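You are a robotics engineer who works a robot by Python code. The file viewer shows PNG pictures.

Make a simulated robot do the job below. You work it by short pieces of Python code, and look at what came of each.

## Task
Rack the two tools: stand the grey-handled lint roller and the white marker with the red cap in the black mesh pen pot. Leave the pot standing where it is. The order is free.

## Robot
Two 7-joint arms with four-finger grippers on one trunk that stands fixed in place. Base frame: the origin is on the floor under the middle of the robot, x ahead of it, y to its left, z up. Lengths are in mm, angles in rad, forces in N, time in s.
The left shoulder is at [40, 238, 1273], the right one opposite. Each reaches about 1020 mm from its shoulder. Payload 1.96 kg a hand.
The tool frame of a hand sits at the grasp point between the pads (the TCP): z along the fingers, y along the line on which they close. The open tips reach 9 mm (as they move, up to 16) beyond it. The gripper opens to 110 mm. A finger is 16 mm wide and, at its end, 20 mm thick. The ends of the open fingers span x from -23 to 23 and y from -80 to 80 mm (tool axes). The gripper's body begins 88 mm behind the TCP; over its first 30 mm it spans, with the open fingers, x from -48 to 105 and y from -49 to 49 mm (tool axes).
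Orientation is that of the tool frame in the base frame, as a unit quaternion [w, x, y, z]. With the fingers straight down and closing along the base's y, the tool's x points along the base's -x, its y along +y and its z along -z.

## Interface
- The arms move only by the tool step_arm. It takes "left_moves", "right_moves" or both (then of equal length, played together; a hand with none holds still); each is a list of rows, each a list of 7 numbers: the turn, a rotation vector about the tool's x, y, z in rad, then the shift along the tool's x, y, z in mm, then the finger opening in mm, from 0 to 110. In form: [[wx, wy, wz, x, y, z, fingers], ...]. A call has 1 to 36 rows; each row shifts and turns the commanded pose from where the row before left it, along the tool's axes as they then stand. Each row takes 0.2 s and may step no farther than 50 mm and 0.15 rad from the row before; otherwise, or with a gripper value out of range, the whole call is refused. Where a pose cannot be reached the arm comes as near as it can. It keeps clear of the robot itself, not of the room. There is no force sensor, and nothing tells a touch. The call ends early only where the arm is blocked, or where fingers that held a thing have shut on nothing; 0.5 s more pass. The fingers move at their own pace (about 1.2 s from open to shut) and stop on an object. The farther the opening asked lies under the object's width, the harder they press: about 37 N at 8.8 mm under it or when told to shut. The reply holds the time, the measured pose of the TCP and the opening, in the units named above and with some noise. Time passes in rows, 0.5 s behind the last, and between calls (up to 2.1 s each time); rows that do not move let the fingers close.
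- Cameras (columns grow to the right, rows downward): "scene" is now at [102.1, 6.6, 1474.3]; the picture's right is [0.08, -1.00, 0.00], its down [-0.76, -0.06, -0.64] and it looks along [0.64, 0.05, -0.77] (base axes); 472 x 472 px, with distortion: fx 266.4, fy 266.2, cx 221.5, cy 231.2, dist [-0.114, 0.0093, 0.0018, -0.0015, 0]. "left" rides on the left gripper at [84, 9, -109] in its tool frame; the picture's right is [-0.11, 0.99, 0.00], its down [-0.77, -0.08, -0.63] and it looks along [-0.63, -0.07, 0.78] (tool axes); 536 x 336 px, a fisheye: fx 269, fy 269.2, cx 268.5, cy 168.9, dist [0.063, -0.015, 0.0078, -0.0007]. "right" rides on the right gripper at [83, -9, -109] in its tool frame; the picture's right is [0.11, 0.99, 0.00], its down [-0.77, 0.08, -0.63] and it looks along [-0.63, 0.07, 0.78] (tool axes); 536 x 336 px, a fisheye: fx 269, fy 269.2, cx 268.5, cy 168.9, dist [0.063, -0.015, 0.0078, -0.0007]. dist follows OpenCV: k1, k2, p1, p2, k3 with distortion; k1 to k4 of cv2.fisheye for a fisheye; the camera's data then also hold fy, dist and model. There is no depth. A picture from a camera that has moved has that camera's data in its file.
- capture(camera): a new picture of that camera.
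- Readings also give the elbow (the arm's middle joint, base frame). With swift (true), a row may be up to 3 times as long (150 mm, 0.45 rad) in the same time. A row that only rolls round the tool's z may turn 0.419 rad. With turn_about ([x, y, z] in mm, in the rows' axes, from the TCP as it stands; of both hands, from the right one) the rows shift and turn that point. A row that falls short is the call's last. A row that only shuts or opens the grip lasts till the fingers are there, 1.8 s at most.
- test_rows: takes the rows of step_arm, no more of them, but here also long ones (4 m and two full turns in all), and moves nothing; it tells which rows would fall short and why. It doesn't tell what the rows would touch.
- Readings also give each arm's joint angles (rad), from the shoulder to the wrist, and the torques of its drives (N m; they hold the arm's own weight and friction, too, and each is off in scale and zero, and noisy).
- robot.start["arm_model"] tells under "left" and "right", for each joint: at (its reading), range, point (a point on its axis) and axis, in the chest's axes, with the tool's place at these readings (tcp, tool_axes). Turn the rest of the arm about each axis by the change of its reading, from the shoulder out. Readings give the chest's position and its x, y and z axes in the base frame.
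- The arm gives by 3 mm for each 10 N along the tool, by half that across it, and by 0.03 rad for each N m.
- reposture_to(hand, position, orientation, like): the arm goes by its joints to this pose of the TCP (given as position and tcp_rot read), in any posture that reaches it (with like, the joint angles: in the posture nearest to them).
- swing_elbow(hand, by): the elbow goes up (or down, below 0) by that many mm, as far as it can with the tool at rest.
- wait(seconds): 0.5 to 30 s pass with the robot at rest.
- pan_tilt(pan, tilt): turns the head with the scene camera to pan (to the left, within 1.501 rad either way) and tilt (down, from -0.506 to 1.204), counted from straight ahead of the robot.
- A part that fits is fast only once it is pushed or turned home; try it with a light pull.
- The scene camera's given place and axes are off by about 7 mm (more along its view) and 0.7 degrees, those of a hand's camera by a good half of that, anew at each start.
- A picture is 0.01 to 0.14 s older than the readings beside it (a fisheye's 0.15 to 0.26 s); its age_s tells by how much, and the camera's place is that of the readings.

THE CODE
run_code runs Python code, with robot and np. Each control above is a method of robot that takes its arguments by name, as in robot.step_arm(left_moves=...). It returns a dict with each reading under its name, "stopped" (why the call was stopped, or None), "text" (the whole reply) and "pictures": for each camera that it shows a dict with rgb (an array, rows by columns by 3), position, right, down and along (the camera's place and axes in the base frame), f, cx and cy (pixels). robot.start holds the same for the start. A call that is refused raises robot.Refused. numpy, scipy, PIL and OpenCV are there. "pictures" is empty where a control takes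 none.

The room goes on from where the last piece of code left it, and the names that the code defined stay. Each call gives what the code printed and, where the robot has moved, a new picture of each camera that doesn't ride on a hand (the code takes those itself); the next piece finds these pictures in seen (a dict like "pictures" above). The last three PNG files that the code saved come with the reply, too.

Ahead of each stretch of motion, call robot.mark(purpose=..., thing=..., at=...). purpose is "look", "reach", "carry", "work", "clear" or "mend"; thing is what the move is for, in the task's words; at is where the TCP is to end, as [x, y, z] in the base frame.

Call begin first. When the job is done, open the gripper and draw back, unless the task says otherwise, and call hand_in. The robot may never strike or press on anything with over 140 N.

Request:
begin()

```text
The code runs in /workdir/runs/start0.
time: 0.0
left_position: [576.5, 397.6, 1046.0]
left_tcp_rot: [0.0, -0.069, 0.998, 0.0]
left_grip_width: 110.0
left_joint angles: [1.264, 0.99, -1.124, 1.751, 2.234, -2.232, 1.644]
left_joint torques: [22.81, 5.62, 12.66, 1.72, -0.01, -0.09, -0.17]
left_elbow: [300.3, 594.7, 1204.2]
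right_position: [507.8, -146.5, 1008.7]
right_tcp_rot: [0.0, -0.068, 0.998, 0.0]
right_grip_width: 109.9
right_joint angles: [1.489, 0.646, -1.564, 2.033, 2.101, -1.897, 1.859]
right_joint torques: [26.2, 0.05, 9.24, -0.16, 0.13, -0.38, -0.02]
right_elbow: [409.5, -480.6, 1242.0]
chest position: [-1.0, 0.0, 1273.6]
chest axes: [[1.0, 0.0, 0.0], [0.0, 1.0, 0.0], [0.0, 0.0, 1.0]]
head pan, tilt: [0.08, 0.871]
at 0 s; pictures: scene
```

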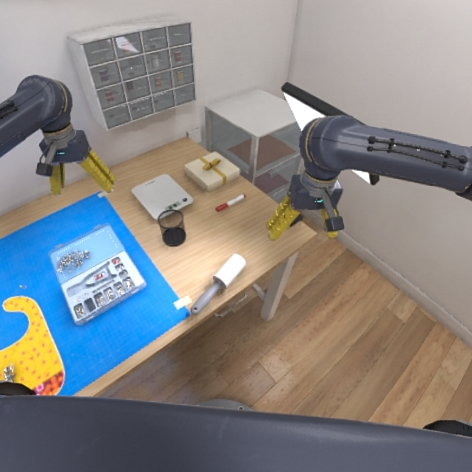

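```python
import numpy as np, cv2
from PIL import Image
print(robot.start.keys())
for k,v in robot.start.items():
    if k not in('pictures','text'): print(k,v)
s=robot.start['pictures']['scene']
print({k:v for k,v in s.items() if k!='rgb'})
P={}
for c in ['scene','left','right']:
    r=robot.capture(camera=c)
    P[c]=r['pictures'][c]
    print({k:v for k,v in P[c].items() if k!='rgb'})
def save(p,name,scale=2,box=None):
    im=Image.fromarray(p['rgb'] if isinstance(p,dict) else p)
    if box: im=im.crop(box)
    im=im.resize((int(im.width*scale),int(im.height*scale)),Image.BICUBIC)
    im.save(name)
save(P['scene'],'s.png',5,(120,140,320,340))
save(P['left'],'l.png',2)
save(P['right'],'r.png',2)
```

```text
dict_keys(['stopped', 'text', 'time', 'left_position', 'left_tcp_rot', 'left_grip_width', 'left_joint angles', 'left_joint torques', 'left_elbow', 'right_position', 'right_tcp_rot', 'right_grip_width', 'right_joint angles', 'right_joint torques', 'right_elbow', 'chest position', 'chest axes', 'head pan, tilt', 'pictures', 'arm_model'])
stopped None
time 0.0
left_position [576.5, 397.6, 1046.0]
left_tcp_rot [0.0, -0.069, 0.998, 0.0]
left_grip_width 110.0
left_joint angles [1.264, 0.99, -1.124, 1.751, 2.234, -2.232, 1.644]
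left_joint torques [22.81, 5.62, 12.66, 1.72, -0.01, -0.09, -0.17]
left_elbow [300.3, 594.7, 1204.2]
right_position [507.8, -146.5, 1008.7]
right_tcp_rot [0.0, -0.068, 0.998, 0.0]
right_grip_width 109.9
right_joint angles [1.489, 0.646, -1.564, 2.033, 2.101, -1.897, 1.859]
right_joint torques [26.2, 0.05, 9.24, -0.16, 0.13, -0.38, -0.02]
right_elbow [409.5, -480.6, 1242.0]
chest position [-1.0, 0.0, 1273.6]
chest axes [[1.0, 0.0, 0.0], [0.0, 1.0, 0.0], [0.0, 0.0, 1.0]]
head pan, tilt [0.08, 0.871]
arm_model {'left': {'at': [1.26344, 0.9903, -1.12329, 1.75074, 2.23402, -2.23263, 1.64375], 'range': [[-1.15192, 2.96706], [-0.40143, 2.56563], [-2.56563, 2.56563], [0.03491, 2.51327], [-2.86234, 2.86234], [-2.86234, 2.86234], [-3.00197, 3.00197]], 'point': [[40.0, 161.1, 0.0], [40.0, 238.3, 0.0], [109.4, 349.3, -22.0], [299.4, 592.0, -67.3], [403.0, 546.4, -48.5], [576.4, 397.8, 0.8], [576.4, 397.8, -54.2]], 'axis': [[0.0, -1.0, 0.0], [0.3026, 0.0, 0.9531], [-0.5227, -0.8362, 0.1659], [0.072, -0.2373, -0.9688], [-0.7421, 0.6362, -0.211], [-0.8643, -0.0563, 0.4998], [-0.0004, 0.0, 1.0]], 'slides': [False, False, False, False, False, False, False], 'tcp': [576.5, 397.8, -227.0], 'tool_axes': [[-0.9905, -0.1377, -0.0004], [-0.1377, 0.9905, -0.0001], [0.0004, 0.0, -1.0]]}, 'right': {'at': [1.48946, 0.64577, -1.56451, 2.03278, 2.10207, -1.89735, 1.8593], 'range': [[-1.15192, 2.96706], [-0.40143, 2.56563], [-2.56563, 2.56563], [0.03491, 2.51327], [-2.86234, 2.86234], [-2.86234, 2.86234], [-3.00197, 3.00197]], 'point': [[40.0, -161.1, 0.0], [40.0, -238.3, 0.0], [145.7, -318.2, -8.6], [412.1, -478.2, -30.1], [464.6, -376.2, -33.7], [507.2, -146.5, -35.9], [507.3, -146.5, -90.9]], 'axis': [[0.0, -1.0, 0.0], [-0.0812, 0.0, -0.9967], [0.796, -0.6018, -0.0649], [0.0775, -0.005, 0.997], [0.1826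, 0.9831, -0.0093], [0.789, 0.3575, -0.4996], [0.0006, 0.0002, -1.0]], 'slides': [False, False, False, False, False, False, False], 'tcp': [507.4, -146.5, -263.7], 'tool_axes': [[-0.9906, -0.1365, -0.0006], [-0.1365, 0.9906, 0.0002], [0.0006, 0.0002, -1.0]]}}
{'position': array([ 102.1,    6.6, 1474.3]), 'right': array([ 0.0795, -0.9968,  0.    ]), 'down': array([-0.7628, -0.0609, -0.6438]), 'along': array([ 0.6418,  0.0512, -0.7652]), 'f': 266.4, 'cx': 221.5, 'cy': 231.2, 'fy': 266.2, 'dist': array([-0.114 ,  0.0093,  0.0018, -0.0015,  0.    ]), 'model': 'radial', 'age_s': 0.042}
{'position': array([ 102.1,    6.6, 1474.3]), 'right': array([ 0.0795, -0.9968,  0.    ]), 'down': array([-0.7628, -0.0609, -0.6438]), 'along': array([ 0.6418,  0.0512, -0.7652]), 'f': 266.4, 'cx': 221.5, 'cy': 231.2, 'fy': 266.2, 'dist': array([-0.114 ,  0.0093,  0.0018, -0.0015,  0.    ]), 'model': 'radial', 'age_s': 0.042}
{'position': array([ 493.1,  395.4, 1154.3]), 'right': array([-0.0295,  0.9996,  0.0018]), 'down': array([0.7763, 0.0217, 0.6299]), 'along': array([ 0.6296,  0.02  , -0.7767]), 'f': 269.0, 'cx': 268.5, 'cy': 168.9, 'fy': 269.2, 'dist': array([ 0.063 , -0.015 ,  0.0078, -0.0007]), 'model': 'fisheye', 'age_s': 0.185}
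{'position': array([ 425.3, -168.6, 1119.2]), 'right': array([-0.2408,  0.9706, -0.0014]), 'down': array([0.7531, 0.1877, 0.6306]), 'along': array([ 0.6123,  0.1507, -0.7761]), 'f': 269.0, 'cx': 268.5, 'cy': 168.9, 'fy': 269.2, 'dist': array([ 0.063 , -0.015 ,  0.0078, -0.0007]), 'model': 'fisheye', 'age_s': 0.193}
at 0 s; pictures: s.png, l.png, r.png
```

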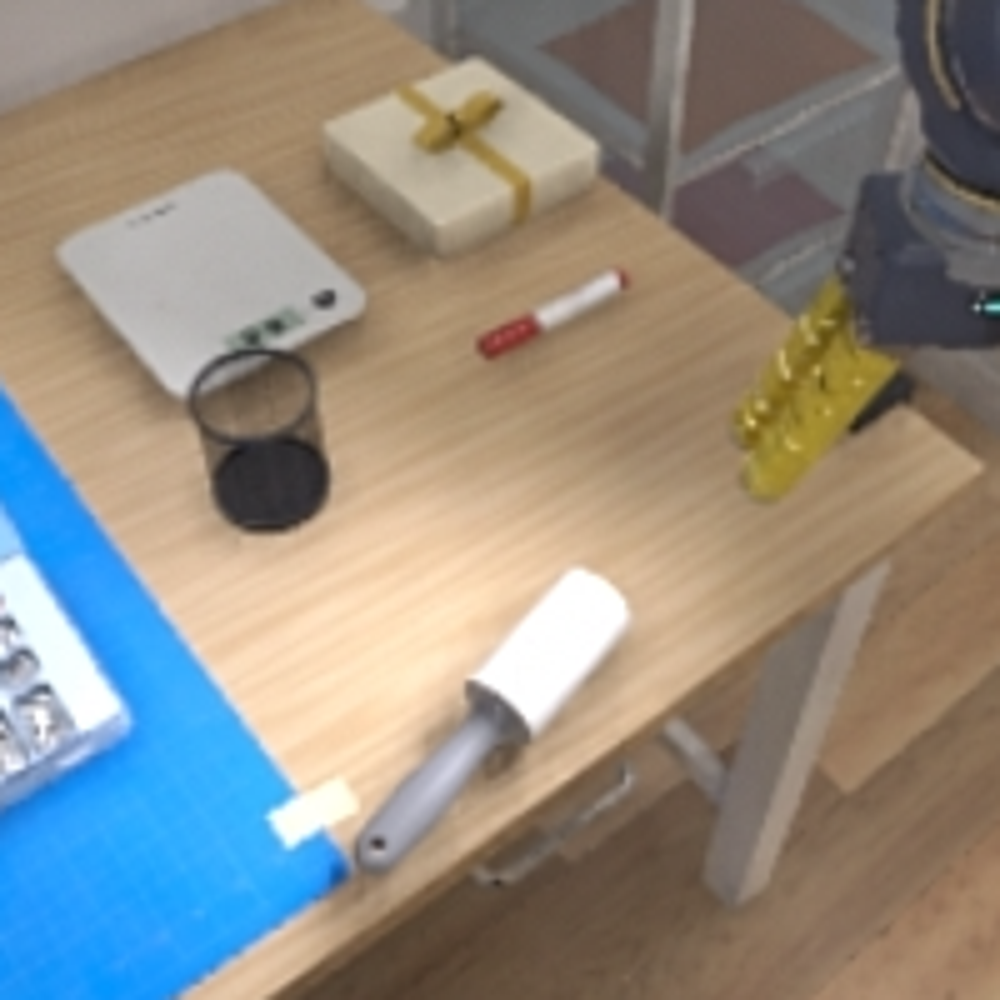

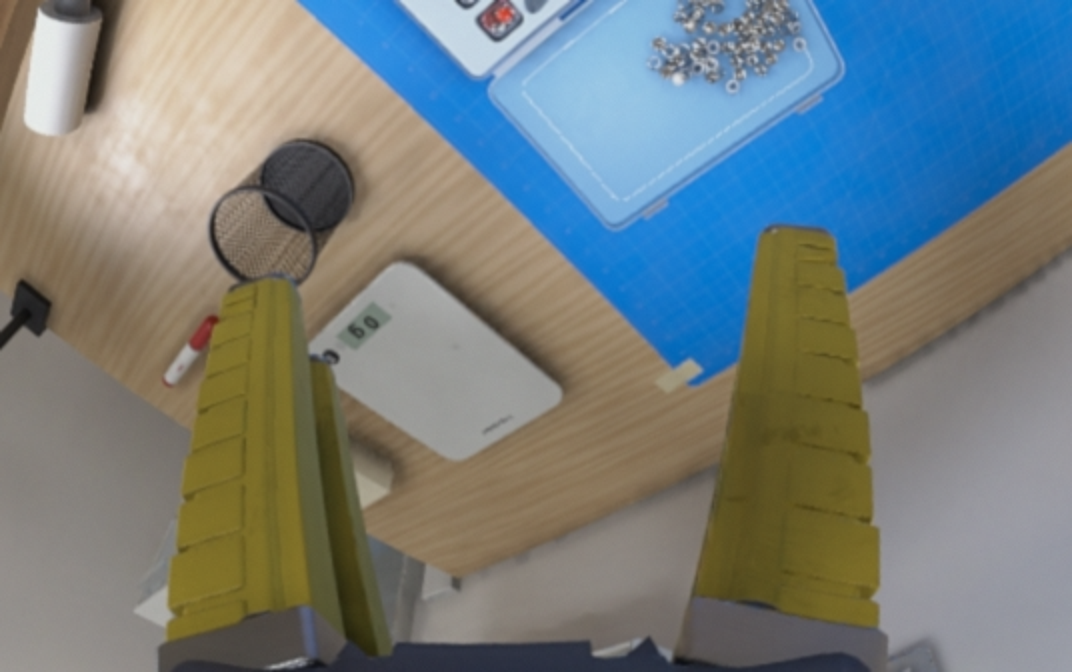

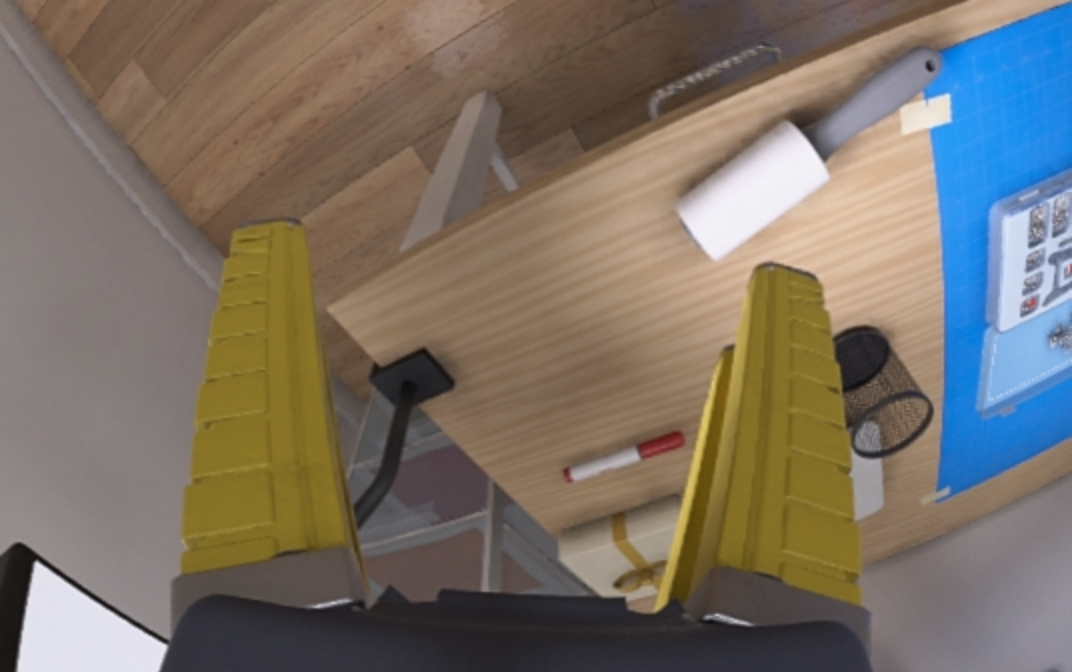

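```python
from scipy.spatial.transform import Rotation as Rot
from scipy.optimize import least_squares
np.set_printoptions(precision=3,suppress=True,linewidth=160)
def Kof(p): return np.array([[p['f'],0,p['cx']],[0,p.get('fy',p['f']),p['cy']],[0,0,1.]])
def Rof(p): return np.array([p['right'],p['down'],p['along']],float)
def ray(p,uv):
    pt=np.array(uv,float).reshape(1,1,2)
    if p['model']=='fisheye': n=cv2.fisheye.undistortPoints(pt,Kof(p),np.array(p['dist'],float)).ravel()
    else: n=cv2.undistortPointsIter(pt,Kof(p),np.array(p['dist'],float),None,None,(3,100,1e-9)).ravel()
    d=Rof(p).T@np.array([n[0],n[1],1]); return np.array(p['position'],float),d/np.linalg.norm(d)
def proj(p,X):
    X=np.atleast_2d(np.array(X,float)); c=(X-p['position'])@Rof(p).T
    if p['model']=='fisheye':
        r=np.hypot(c[:,0],c[:,1]); th=np.arctan2(r,c[:,2]); k=p['dist']
        td=th*(1+k[0]*th**2+k[1]*th**4+k[2]*th**6+k[3]*th**8); s=td/np.maximum(r,1e-9)
        return np.c_[p['f']*c[:,0]*s+p['cx'],p['fy']*c[:,1]*s+p['cy']]
    return cv2.projectPoints(c,np.zeros(3),np.zeros(3),Kof(p),np.array(p['dist'],float))[0].reshape(-1,2)
def tri(obs):
    A=np.zeros((3,3));b=np.zeros(3);rs=[]
    for p,uv in obs:
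        o,d=ray(p,uv);M=np.eye(3)-np.outer(d,d);A+=M;b+=M@o;rs.append((o,M))
    X=np.linalg.solve(A,b); return X,[round(float(np.linalg.norm(M@(X-o))),1) for o,M in rs]
def onz(p,uv,z):
    o,d=ray(p,uv); return o+d*(z-o[2])/d[2]
S=lambda u,v:(P['scene'],((u+.5)/5-.5+120,(v+.5)/5-.5+140))
L=lambda u,v:(P['left'],((u+.5)/2-.5,(v+.5)/2-.5))
Rr=lambda u,v:(P['right'],((u+.5)/2-.5,(v+.5)/2-.5))
print('hole',tri([S(377,844),Rr(931,66)]))
print('cap end',tri([S(483,349),Rr(683,439),L(214,318)]))
print('tail',tri([S(627,277),Rr(565,475),L(168,384)]))
print('pot bottom',tri([S(270,483),L(307,185),Rr(856,358)]))
print('pot top',tri([S(253,396),L(263,237),Rr(891,424)]))
print('corner',tri([S(982,466),Rr(327,309)]))
print('tape',tri([S(313,812),Rr(926,113)]))
print('roll end',tri([S(601,600),Rr(697,232),L(52,120)]))
save(P['left'],'l.png',5,(0,0,220,220))
save(P['right'],'r.png',4,(260,0,536,260))
save(P['scene'],'s.png',2.5)
```

```text
hole (array([397.131, 101.362, 782.827]), [3.1, 3.1])
cap end (array([796.416,  79.919, 765.799]), [3.9, 2.2, 4.3])
tail (array([889.112, -23.487, 764.238]), [1.6, 2.3, 0.7])
pot bottom (array([658.883, 214.212, 761.547]), [4.8, 2.0, 3.3])
pot top (array([661.05 , 213.101, 847.312]), [5.2, 3.0, 3.2])
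corner (array([ 741.196, -289.781,  735.92 ]), [0.3, 0.3])
tape (array([428.816, 146.57 , 746.577]), [3.5, 3.5])
roll end (array([569.156, -14.344, 782.297]), [2.3, 1.5, 1.2])
at 0 s; pictures: l.png, r.png, s.png
```

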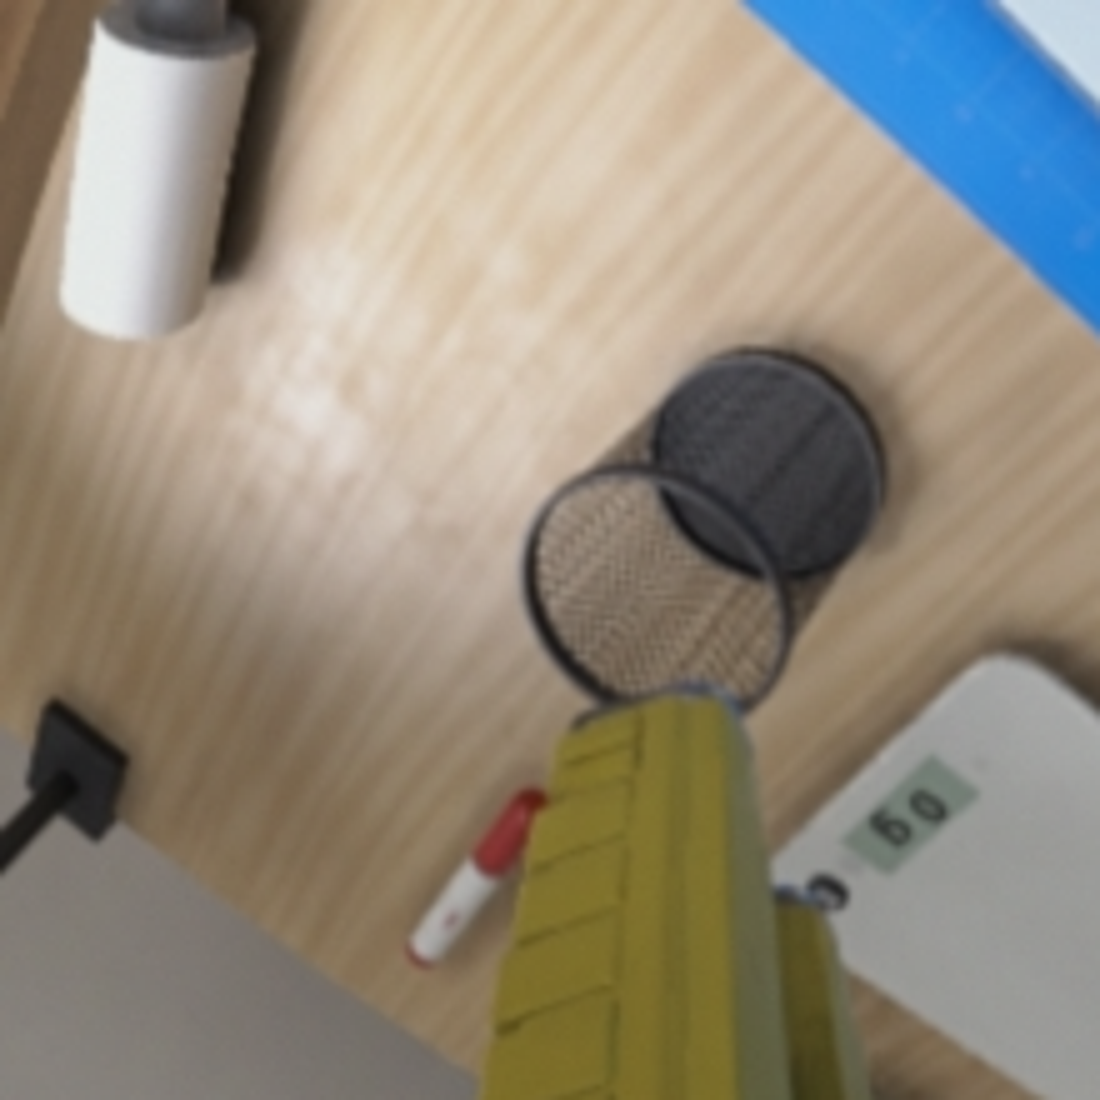

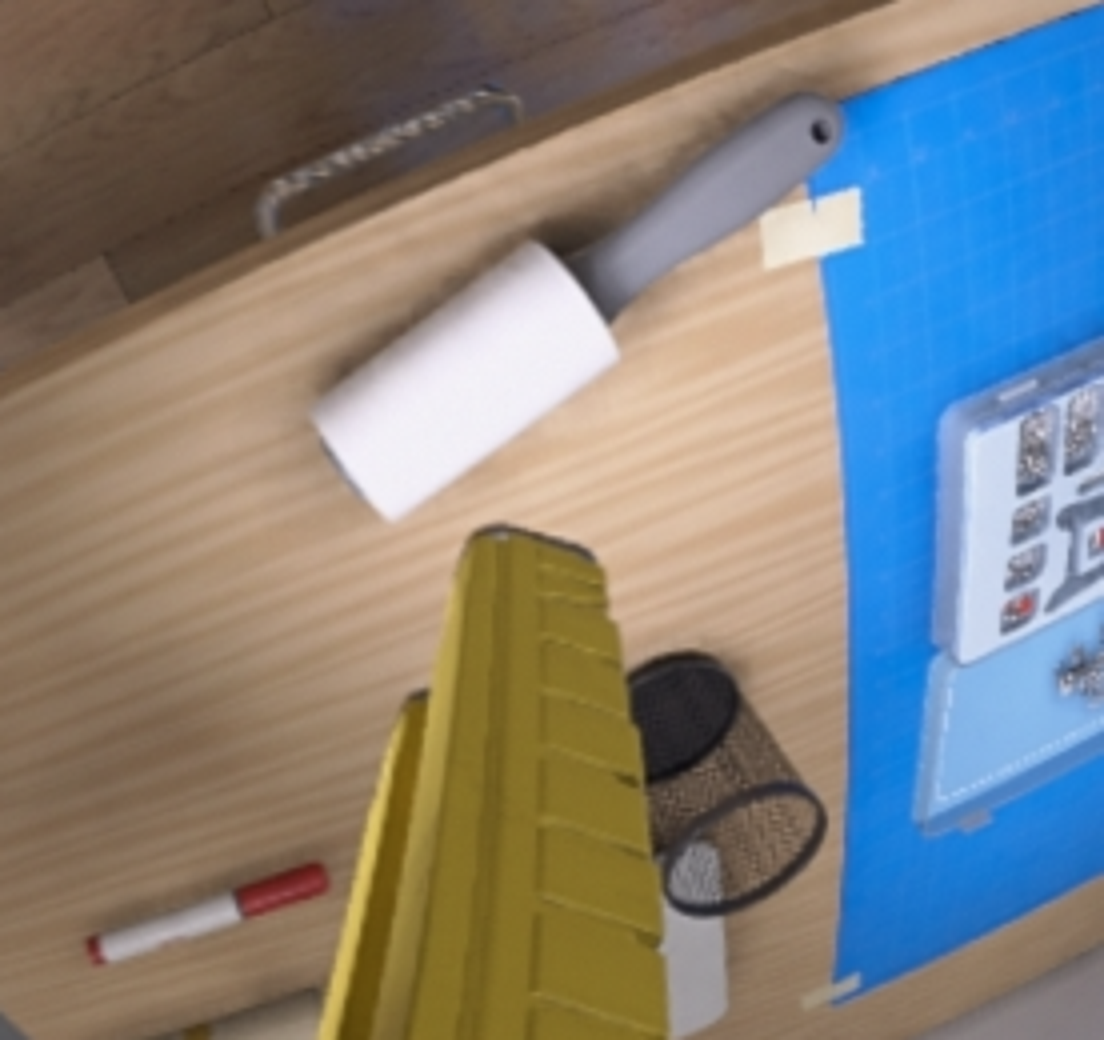

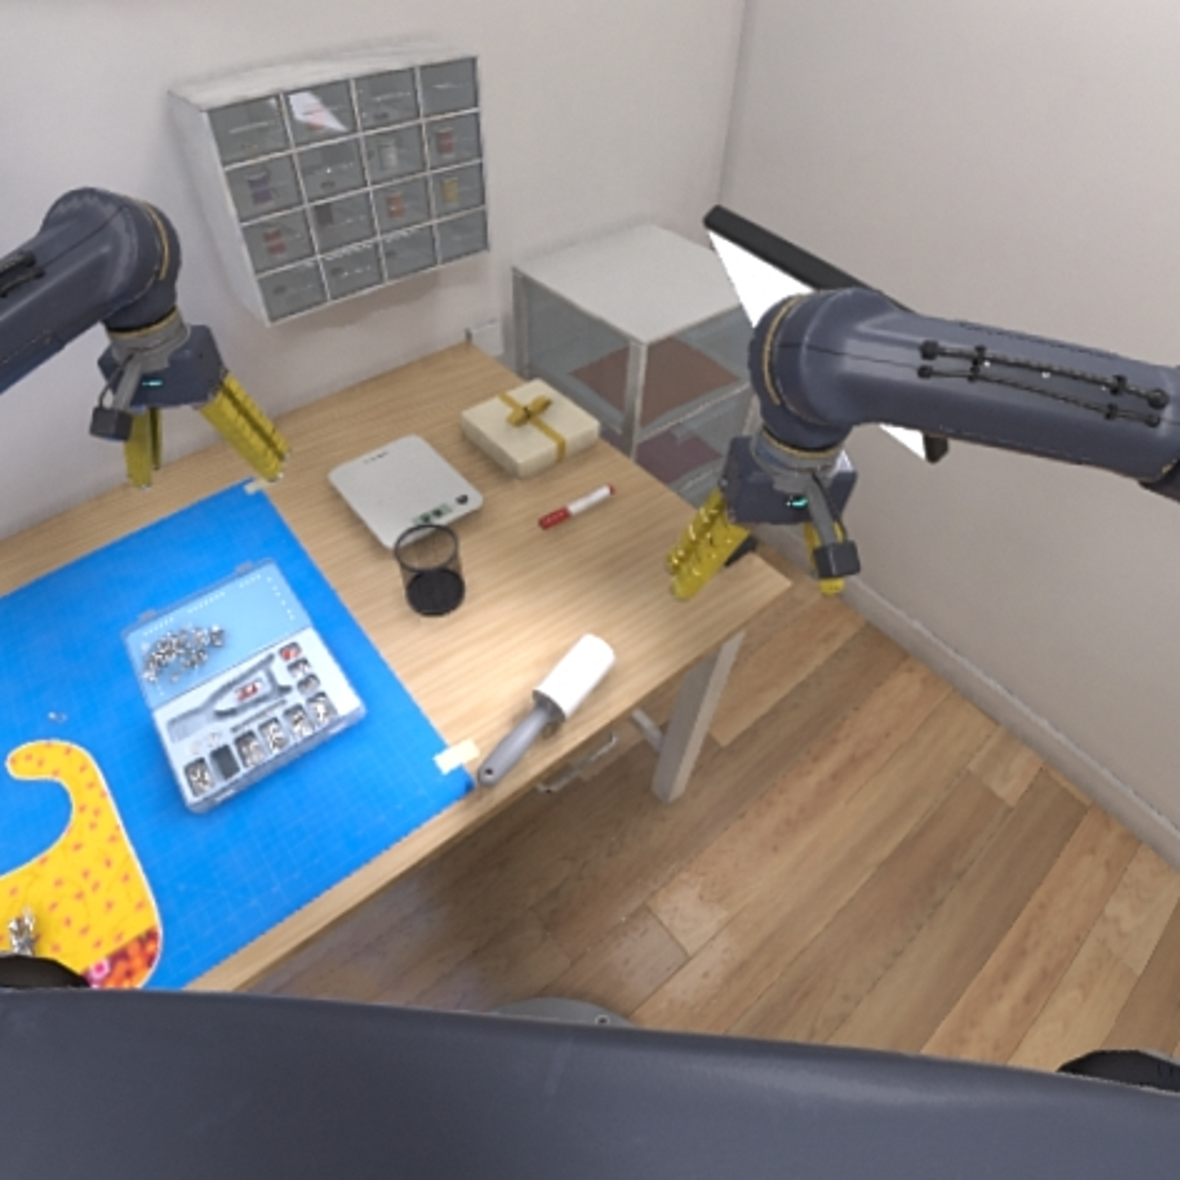

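```python
def avgcap(c,n=8):
    ps=[robot.capture(camera=c)['pictures'][c] for _ in range(n)]
    p=dict(ps[-1]); p['rgb']=np.mean([q['rgb'].astype(float) for q in ps],0).round().astype(np.uint8)
    for k in ['position','right','down','along']: p[k]=np.mean([q[k] for q in ps],0)
    return p
for c in P: P[c]=avgcap(c)
save(P['left'],'l.png',3)
save(P['right'],'r.png',3)
save(P['scene'],'s.png',5,(30,120,330,350))
```

```text
at 0 s; pictures: l.png, r.png, s.png
```

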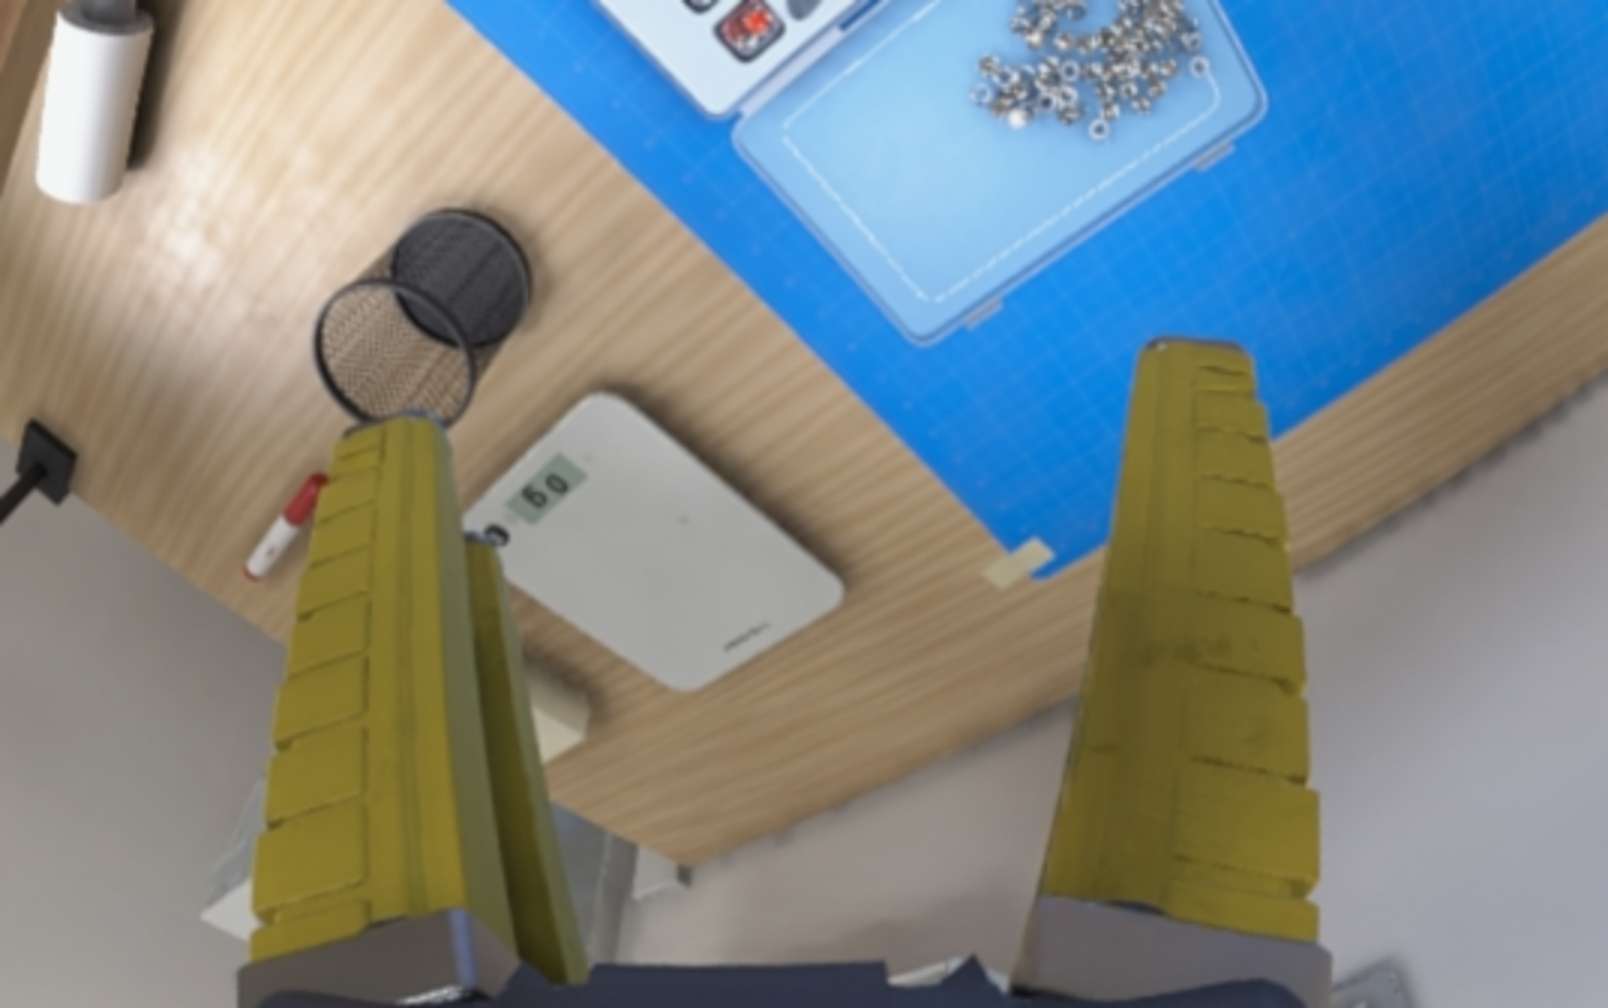

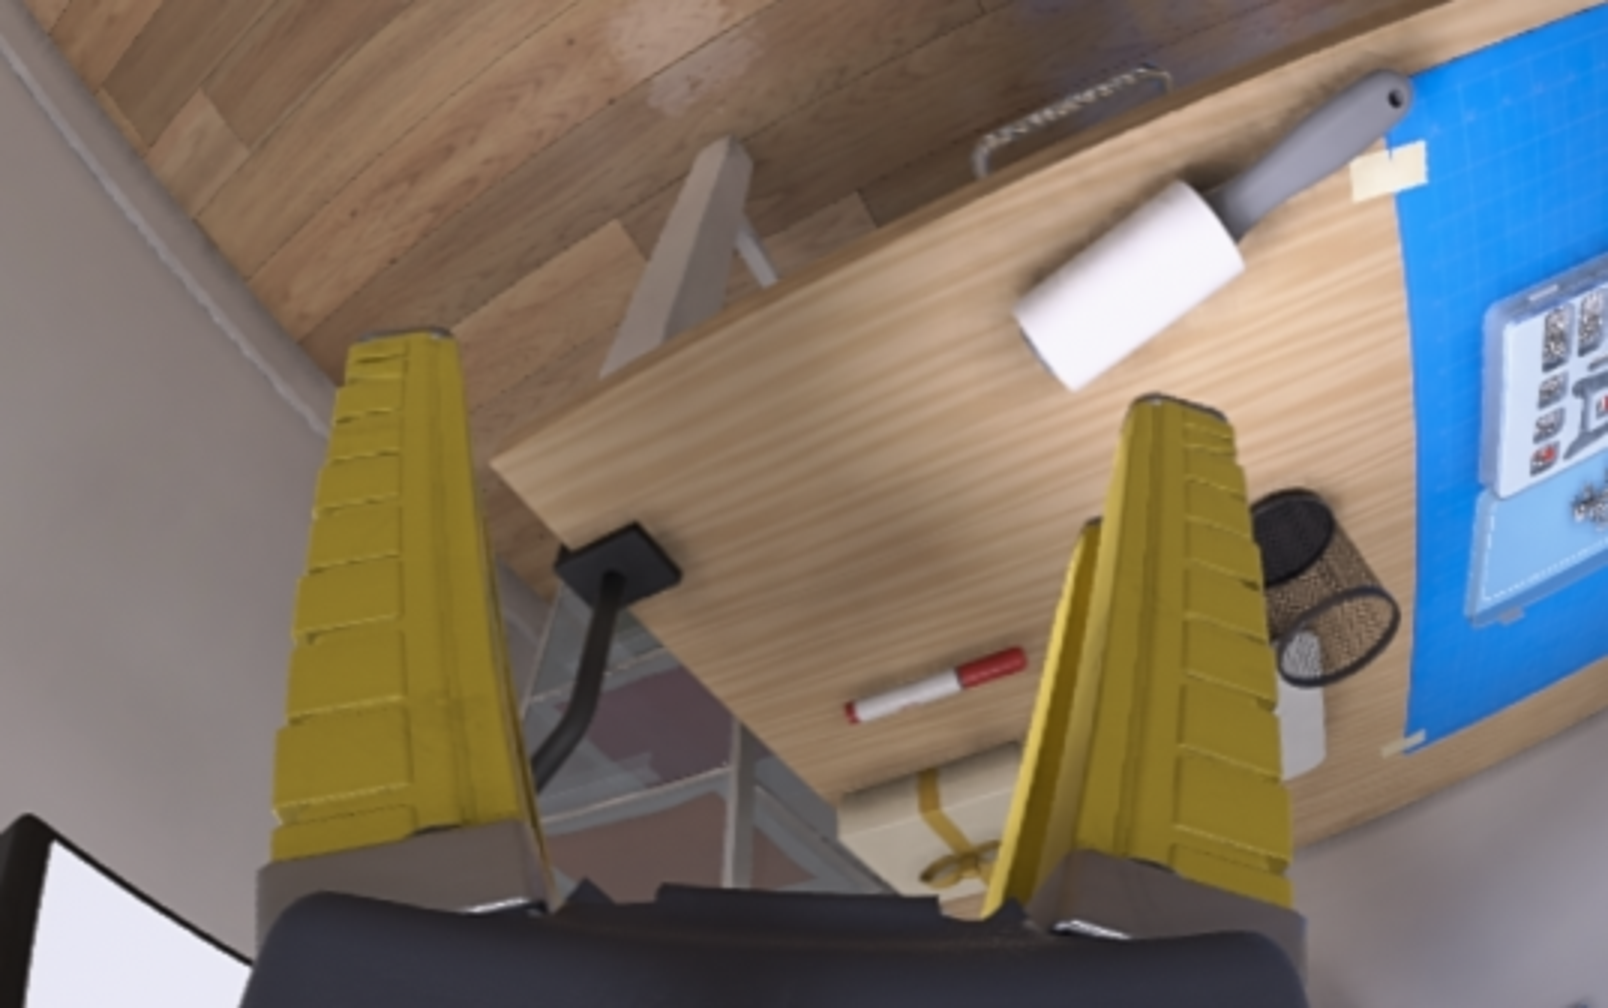

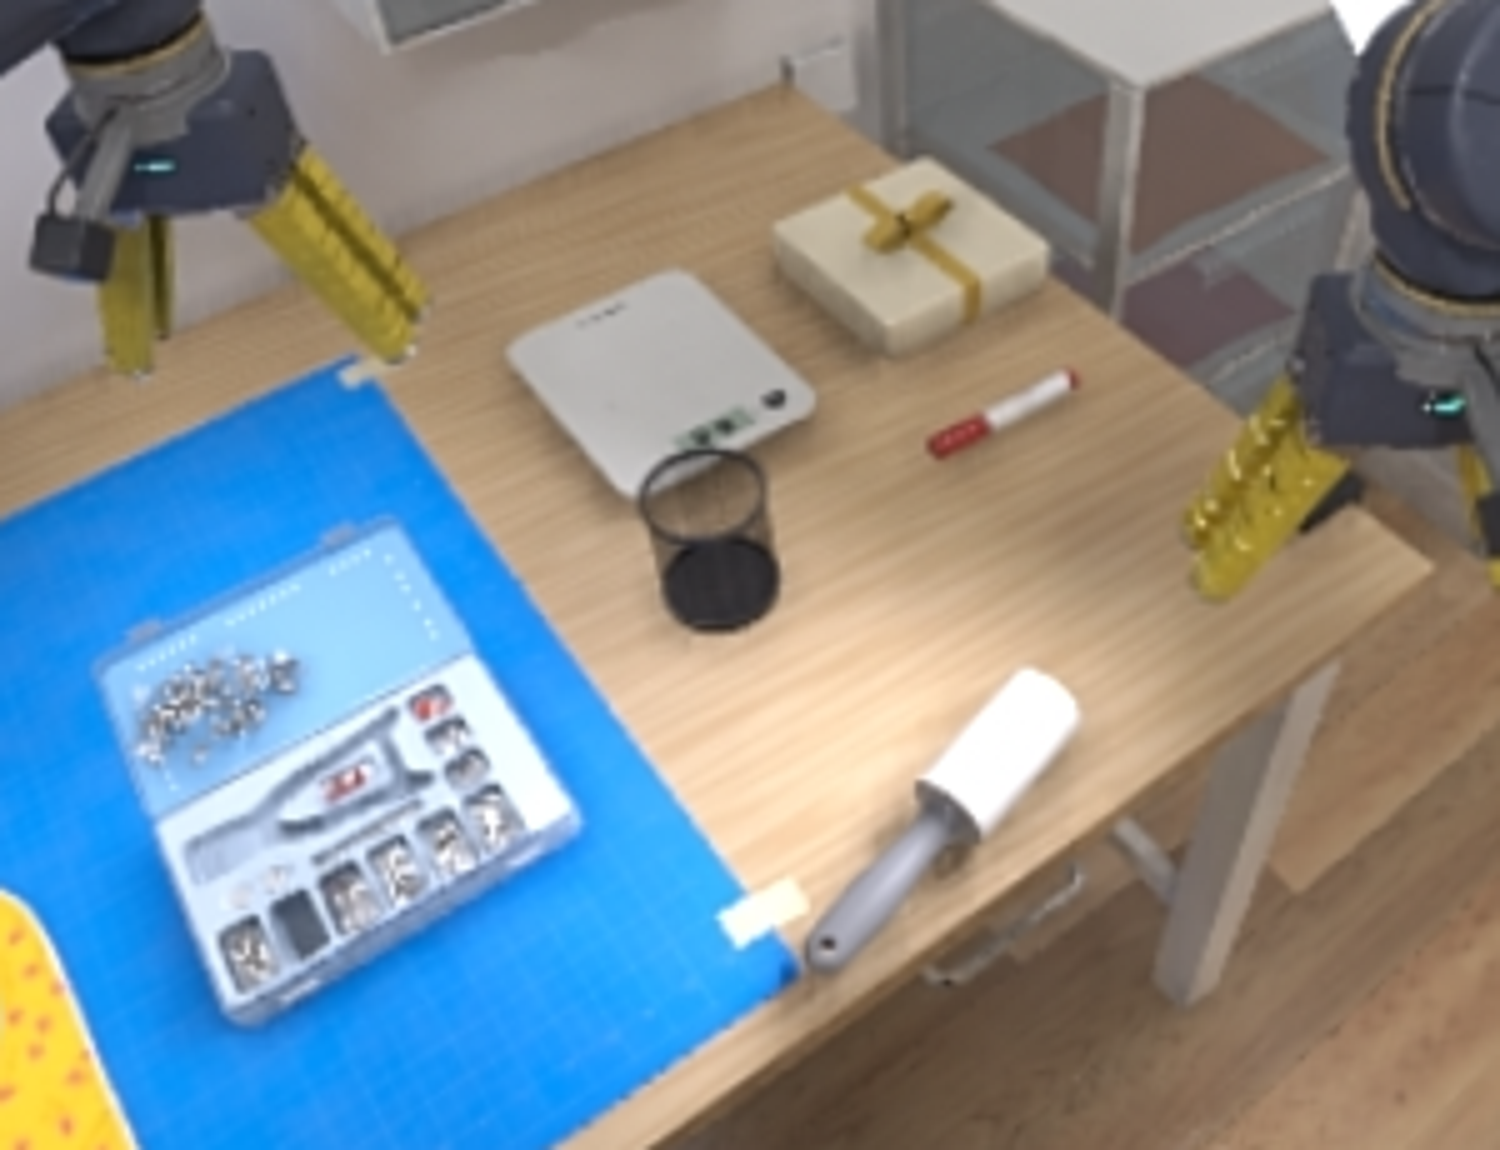

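```python
S=lambda u,v:('scene',np.array(((u+.5)/5-.5+30,(v+.5)/5-.5+120)))
L=lambda u,v:('left',np.array(((u+.5)/3-.5,(v+.5)/3-.5)))
Rr=lambda u,v:('right',np.array(((u+.5)/3-.5,(v+.5)/3-.5)))
# name: (obs, height above the desk or None)
F={'hole':([S(827,943),Rr(1397,97)],None),
'corner':([S(1434,566),Rr(489,462)],0),
'tapeA':([S(791,877),Rr(1350,158)],0),
'tapeB':([S(810,910),Rr(1355,203)],0),
'tapeC':([S(737,949),Rr(1427,182)],1),
'tapeD':([S(717,917),Rr(1424,140)],1),
'tape2':([S(362,373),L(1018,563),Rr(1403,743)],1),
'matc':([S(352,354),L(1041,579),Rr(1405,756)],1),
'capjoin':([S(987,422),L(295,522),Rr(959,679)],10),
'tail':([S(1073,379),L(253,575),Rr(851,712)],9),
'capmid':([S(958,435),Rr(992,667)],9),
'red':([S(431,704),L(750,29),Rr(1545,458)],None),
'btn':([S(774,398),L(496,534)],None),
'logo':([S(600,315),L(746,637)],None),
'farcorner':([S(789,83),L(693,866)],0),
'bow':([S(907,222),Rr(966,863)],None),
'clamp':([L(75,455),Rr(683,572)],None),
'clamp2':([L(32,420),Rr(636,523)],None),
'latch':([S(340,533),L(985,314),Rr(1512,616)],None),
}
cams=['scene','left','right']
def corr(p,x):
    q=dict(p); R=Rot.from_rotvec(x[3:6]).as_matrix()
    q['position']=p['position']+x[:3]
    for k in['right','down','along']: q[k]=R@p[k]
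    return q
names=list(F)
X0=np.array([tri([(P[c],uv) for c,uv in F[n][0]])[0] for n in names])
# pot rim points (mid-wire)
rim=[L(319,340),L(326,305),L(350,286),L(380,281),L(420,295),L(455,325),L(472,365),L(468,400),L(330,385),L(355,414),
 Rr(1283,660),Rr(1295,630),Rr(1325,600),Rr(1360,588),Rr(1388,597),Rr(1396,617),Rr(1380,648),Rr(1345,675),Rr(1310,685),
 S(643,500),S(655,470),S(690,452),S(725,453),S(755,470),S(764,495),S(750,525),S(705,541),S(662,532)]
bot=[L(450,208),L(490,218),L(520,248),L(531,290),L(515,328),L(480,346),L(440,337),L(405,305),L(391,265),L(410,225),
 Rr(1295,488),Rr(1322,497),Rr(1335,522),Rr(1320,558),Rr(1290,580),Rr(1262,497),
 S(720,632),S(680,620),S(661,585),S(680,548),S(720,534),S(765,548),S(780,580),S(762,618)]
def res(x):
    r=[];C={c:corr(P[c],x[6*i:6*i+6]) for i,c in enumerate(cams)}
    for i,c in enumerate(cams):
        k=1 if c=='scene' else .55
        r+=list(x[6*i:6*i+3]/(4.5*k))+list(x[6*i+3:6*i+6]/(0.0075*k))
    h=x[18];cx,cy,zt,rt,rb=x[19:24]
    X=x[24:].reshape(-1,3)
    for n,Xi in zip(names,X):
        for c,uv in F[n][0]: r+=list((proj(C[c],Xi)[0]-uv)/0.5)
        if F[n][1] is not None: r.append((Xi[2]-h-F[n][1])/1.)
    for c,uv in rim:
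        q=onz(C[c],uv,zt); r.append((np.hypot(q[0]-cx,q[1]-cy)-rt)/1.5)
    for c,uv in bot:
        q=onz(C[c],uv,h+3); r.append((np.hypot(q[0]-cx,q[1]-cy)-rb)/2)
    return np.array(r)
x0=np.r_[np.zeros(18),752,660,213,848,40,40,X0.ravel()]
sol=least_squares(res,x0,loss='soft_l1',x_scale='jac');x=sol.x
print(x[:18].reshape(3,6),x[18:24]); 
cov=np.linalg.inv(sol.jac.T@sol.jac);print(np.sqrt(np.diag(cov))[18:24])
for n,Xi in zip(names,x[24:].reshape(-1,3)): print(n,Xi)
print(np.round(res(x),1))
C={c:corr(P[c],x[6*i:6*i+6]) for i,c in enumerate(cams)}
xcal=x.copy()
```

```text
[[-2.533 -5.174 -3.694 -0.003 -0.002  0.007]
 [ 0.843  0.097 -0.734 -0.002 -0.001 -0.002]
 [-0.13   1.003  2.026  0.     0.001  0.   ]] [757.196 659.829 211.842 850.247  39.539  41.798]
[3.831 2.727 2.269 3.159 0.459 0.618]
hole [393.957  96.444 788.675]
corner [ 723.067 -283.753  757.217]
tapeA [430.315 112.026 756.975]
tapeB [448.957 125.889 757.445]
tapeC [420.846 162.412 758.471]
tapeD [403.305 149.803 757.942]
tape2 [859.356 549.918 757.93 ]
matc [875.643 569.911 758.151]
capjoin [829.659  42.806 766.811]
tail [884.049 -21.016 766.292]
capmid [812.156  61.364 766.073]
red [532.358 371.907 778.565]
btn [827.363 204.078 777.151]
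logo [916.808 364.637 777.06 ]
farcorner [1323.711  292.52   756.936]
bow [1023.181  123.183  806.54 ]
clamp [ 776.716 -159.347  760.902]
clamp2 [ 744.329 -192.435  760.31 ]
latch [669.396 492.54  774.837]
[ -0.6  -1.1  -0.8  -0.4  -0.3   0.9   0.3   0.   -0.3  -0.5  -0.2  -0.6  -0.1   0.4   0.8   0.    0.3   0.1   0.2   0.4   0.1   0.2  -0.8  -0.2  -0.3  -0.1
   0.    9.3  11.5   0.5   0.9  -0.2  -5.8 -14.3  -0.5  -0.9   0.2  -4.8 -14.8  -0.6  -1.    0.3   9.6  10.3   0.5   1.   -0.3   2.5  -2.    0.2  -0.4   0.7
   0.2  -0.3   0.5  -0.2   0.    0.6   0.5  -1.4  -0.   -0.7  -0.6  -0.3  -1.   -0.2   0.9  -0.4  -0.6  -0.3   0.2  -2.   -0.5   0.7   0.1   0.4   0.3   0.2
   0.3  -0.1  -0.   -0.2   0.    0.    0.   -0.2  -0.1   0.7  -0.1   0.3   0.   -0.3   0.   -0.1  -4.3  -0.4  -0.8   0.1  -0.3   0.2  -0.3   0.1  -0.2  -0.1
   0.4   0.1  -0.3  -0.1   0.9   0.2  -0.6  -1.1  -0.1  -0.2  -0.3  -0.5   0.4  -0.8   0.4   0.3   0.3  -0.5  -0.2  -0.2  -0.2   0.2   0.7  -1.8  -0.3   3.3
   2.7  -0.3  -0.7  -0.4   0.8   1.   -0.8   0.8   0.7  -0.8  -1.2  -0.5   1.4   0.1  -0.6  -0.    0.1  -0.3  -0.7  -0.9  -0.5  -1.1  -1.1   0.   -0.3   0.6
  -0.8   0.    1.8   1.9   1.6   0.   -0.8   0.2   2.4   2.    0.1  -0.9   0.4]
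at 0 s; pictures: none, as the robot has not moved
```

```python
F['tapeA']=([S(791,877),Rr(1355,203)],0);F['tapeB']=([S(810,910),Rr(1350,158)],0)
F['tapeC']=([S(737,949),Rr(1424,140)],1);F['tapeD']=([S(717,917),Rr(1427,182)],1)
sol=least_squares(res,x,loss='soft_l1',x_scale='jac');x=sol.x
print(x[:18].reshape(3,6),x[18:24]); 
cov=np.linalg.inv(sol.jac.T@sol.jac);print(np.sqrt(np.diag(cov))[18:24])
for n,Xi in zip(names,x[24:].reshape(-1,3)): print(n,Xi)
print(np.round(res(x),1))
C={c:corr(P[c],x[6*i:6*i+6]) for i,c in enumerate(cams)}
xcal=x.copy();H=x[18]
def oz(o,z): return onz(C[o[0]],o[1],z)
for o in [Rr(1014,312),Rr(1074,391),Rr(1180,180),Rr(1244,266),Rr(1412,84),Rr(1290,130),Rr(1328,177),Rr(1215,190),Rr(1246,232),Rr(1365,78),Rr(1398,122),S(917,781),S(981,840),S(815,965),L(57,12),L(153,22),L(36,182),L(123,185)]:
    print(o[0],oz(o,H+26))
# lamp
S2=lambda u,v:(C['scene'],((u+.5)/2.5-.5,(v+.5)/2.5-.5))
print('lamp corner',tri([S2(926,461),(C['right'],Rr(53,840)[1])]))
for z in [1100,1150,1200,1250,1300]: print(z,onz(*S2(709,229),z))
save(P['right'],'r.png',8,(325,10,485,140))
save(P['scene'],'s.png',12,(180,245,255,320))
```

```text
[[-1.141 -6.217 -3.559 -0.003 -0.     0.008]
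 [ 0.852  0.284 -1.245 -0.001  0.    -0.001]
 [-0.48   0.87   3.193 -0.001  0.004 -0.   ]] [755.063 659.981 212.315 849.27   39.612  41.876]
[3.919 2.774 2.233 3.402 0.453 0.621]
hole [392.865  95.587 790.292]
corner [ 723.651 -285.092  755.073]
tapeA [448.27  128.672 755.089]
tapeB [428.539 113.327 754.826]
tapeC [401.135 151.281 755.763]
tapeD [419.7   166.467 755.721]
tape2 [859.92  551.323 755.808]
matc [876.279 571.364 756.014]
capjoin [830.334  42.96  764.753]
tail [885.033 -21.072 764.139]
capmid [812.912  61.711 763.948]
red [531.888 372.386 778.052]
btn [827.888 204.498 775.292]
logo [917.652 365.482 774.94 ]
farcorner [1324.364  293.757  754.808]
bow [1025.483  123.904  803.622]
clamp [ 777.608 -160.094  758.473]
clamp2 [ 745.164 -193.393  757.806]
latch [669.078 493.311 773.786]
[-0.3 -1.4 -0.8 -0.4 -0.   1.1  0.3  0.1 -0.5 -0.3  0.1 -0.3 -0.2  0.4  1.3 -0.2  1.  -0.1  0.4  0.7  0.1  0.3 -0.1  0.2 -0.1  0.1  0.  -0.2 -0.2 -0.1 -0.2
  0.   0.5 -0.1  0.3  0.  -0.2  0.3 -0.7  0.3 -0.2 -0.3  0.3 -0.9  0.4 -0.2 -0.3  2.4 -2.   0.2 -0.4  0.7  0.3 -0.3  0.4 -0.2  0.   0.6  0.4 -1.3 -0.  -0.6
 -0.4 -0.3 -1.  -0.2  0.9 -0.3 -0.4 -0.2  0.2 -1.9 -0.5  0.8  0.1  0.3  0.5  0.2  0.4 -0.1 -0.4 -0.1 -0.1 -0.1 -0.2 -0.  -0.1  0.8 -0.1  0.3  0.  -0.3  0.
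 -0.1 -4.3 -0.5 -0.8  0.1 -0.3  0.2 -0.4  0.1 -0.2 -0.1  0.3  0.1 -0.3 -0.1  0.8  0.2 -0.5 -1.4 -0.1 -0.2 -0.3 -0.6  0.5 -0.8  0.5  0.4  0.4 -0.4 -0.2 -0.2
 -0.2  0.   0.5 -2.  -0.5  3.2  2.6 -0.1 -0.4 -0.2  0.8  0.9 -1.1  0.5  0.5 -0.7 -1.  -0.2  1.5  0.  -0.9 -0.1 -0.1 -0.5 -0.8 -0.9 -0.5 -1.  -0.9  0.2 -0.2
  0.4 -0.6  0.6  2.4  2.3  1.1 -0.4 -1.1  0.1  2.6  2.4  0.4 -0.8  0.2]
right [554.356 -36.124 781.063]
right [586.302  10.258 781.063]
right [470.302  14.118 781.063]
right [497.195  65.425 781.063]
right [382.64  107.572 781.063]
right [429.251  55.661 781.063]
right [441.214  86.227 781.063]
right [468.595  32.691 781.063]
right [481.413  57.759 781.063]
right [391.649  81.376 781.063]
right [401.923 109.618 781.063]
scene [504.275  59.399 781.063]
scene [468.57   18.428 781.063]
scene [384.529 102.116 781.063]
left [473.69    4.045 781.063]
left [494.158  71.081 781.063]
left [563.489 -52.025 781.063]
left [576.438  20.063 781.063]
lamp corner (array([ 634.793, -327.374, 1059.559]), [1.2, 1.2])
1100 [1077.538 -134.574 1100.   ]
1150 [ 945.832 -116.373 1150.   ]
1200 [ 814.126  -98.172 1200.   ]
1250 [ 682.419  -79.971 1250.   ]
1300 [ 550.713  -61.77  1300.   ]
at 0 s; pictures: r.png, s.png
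```

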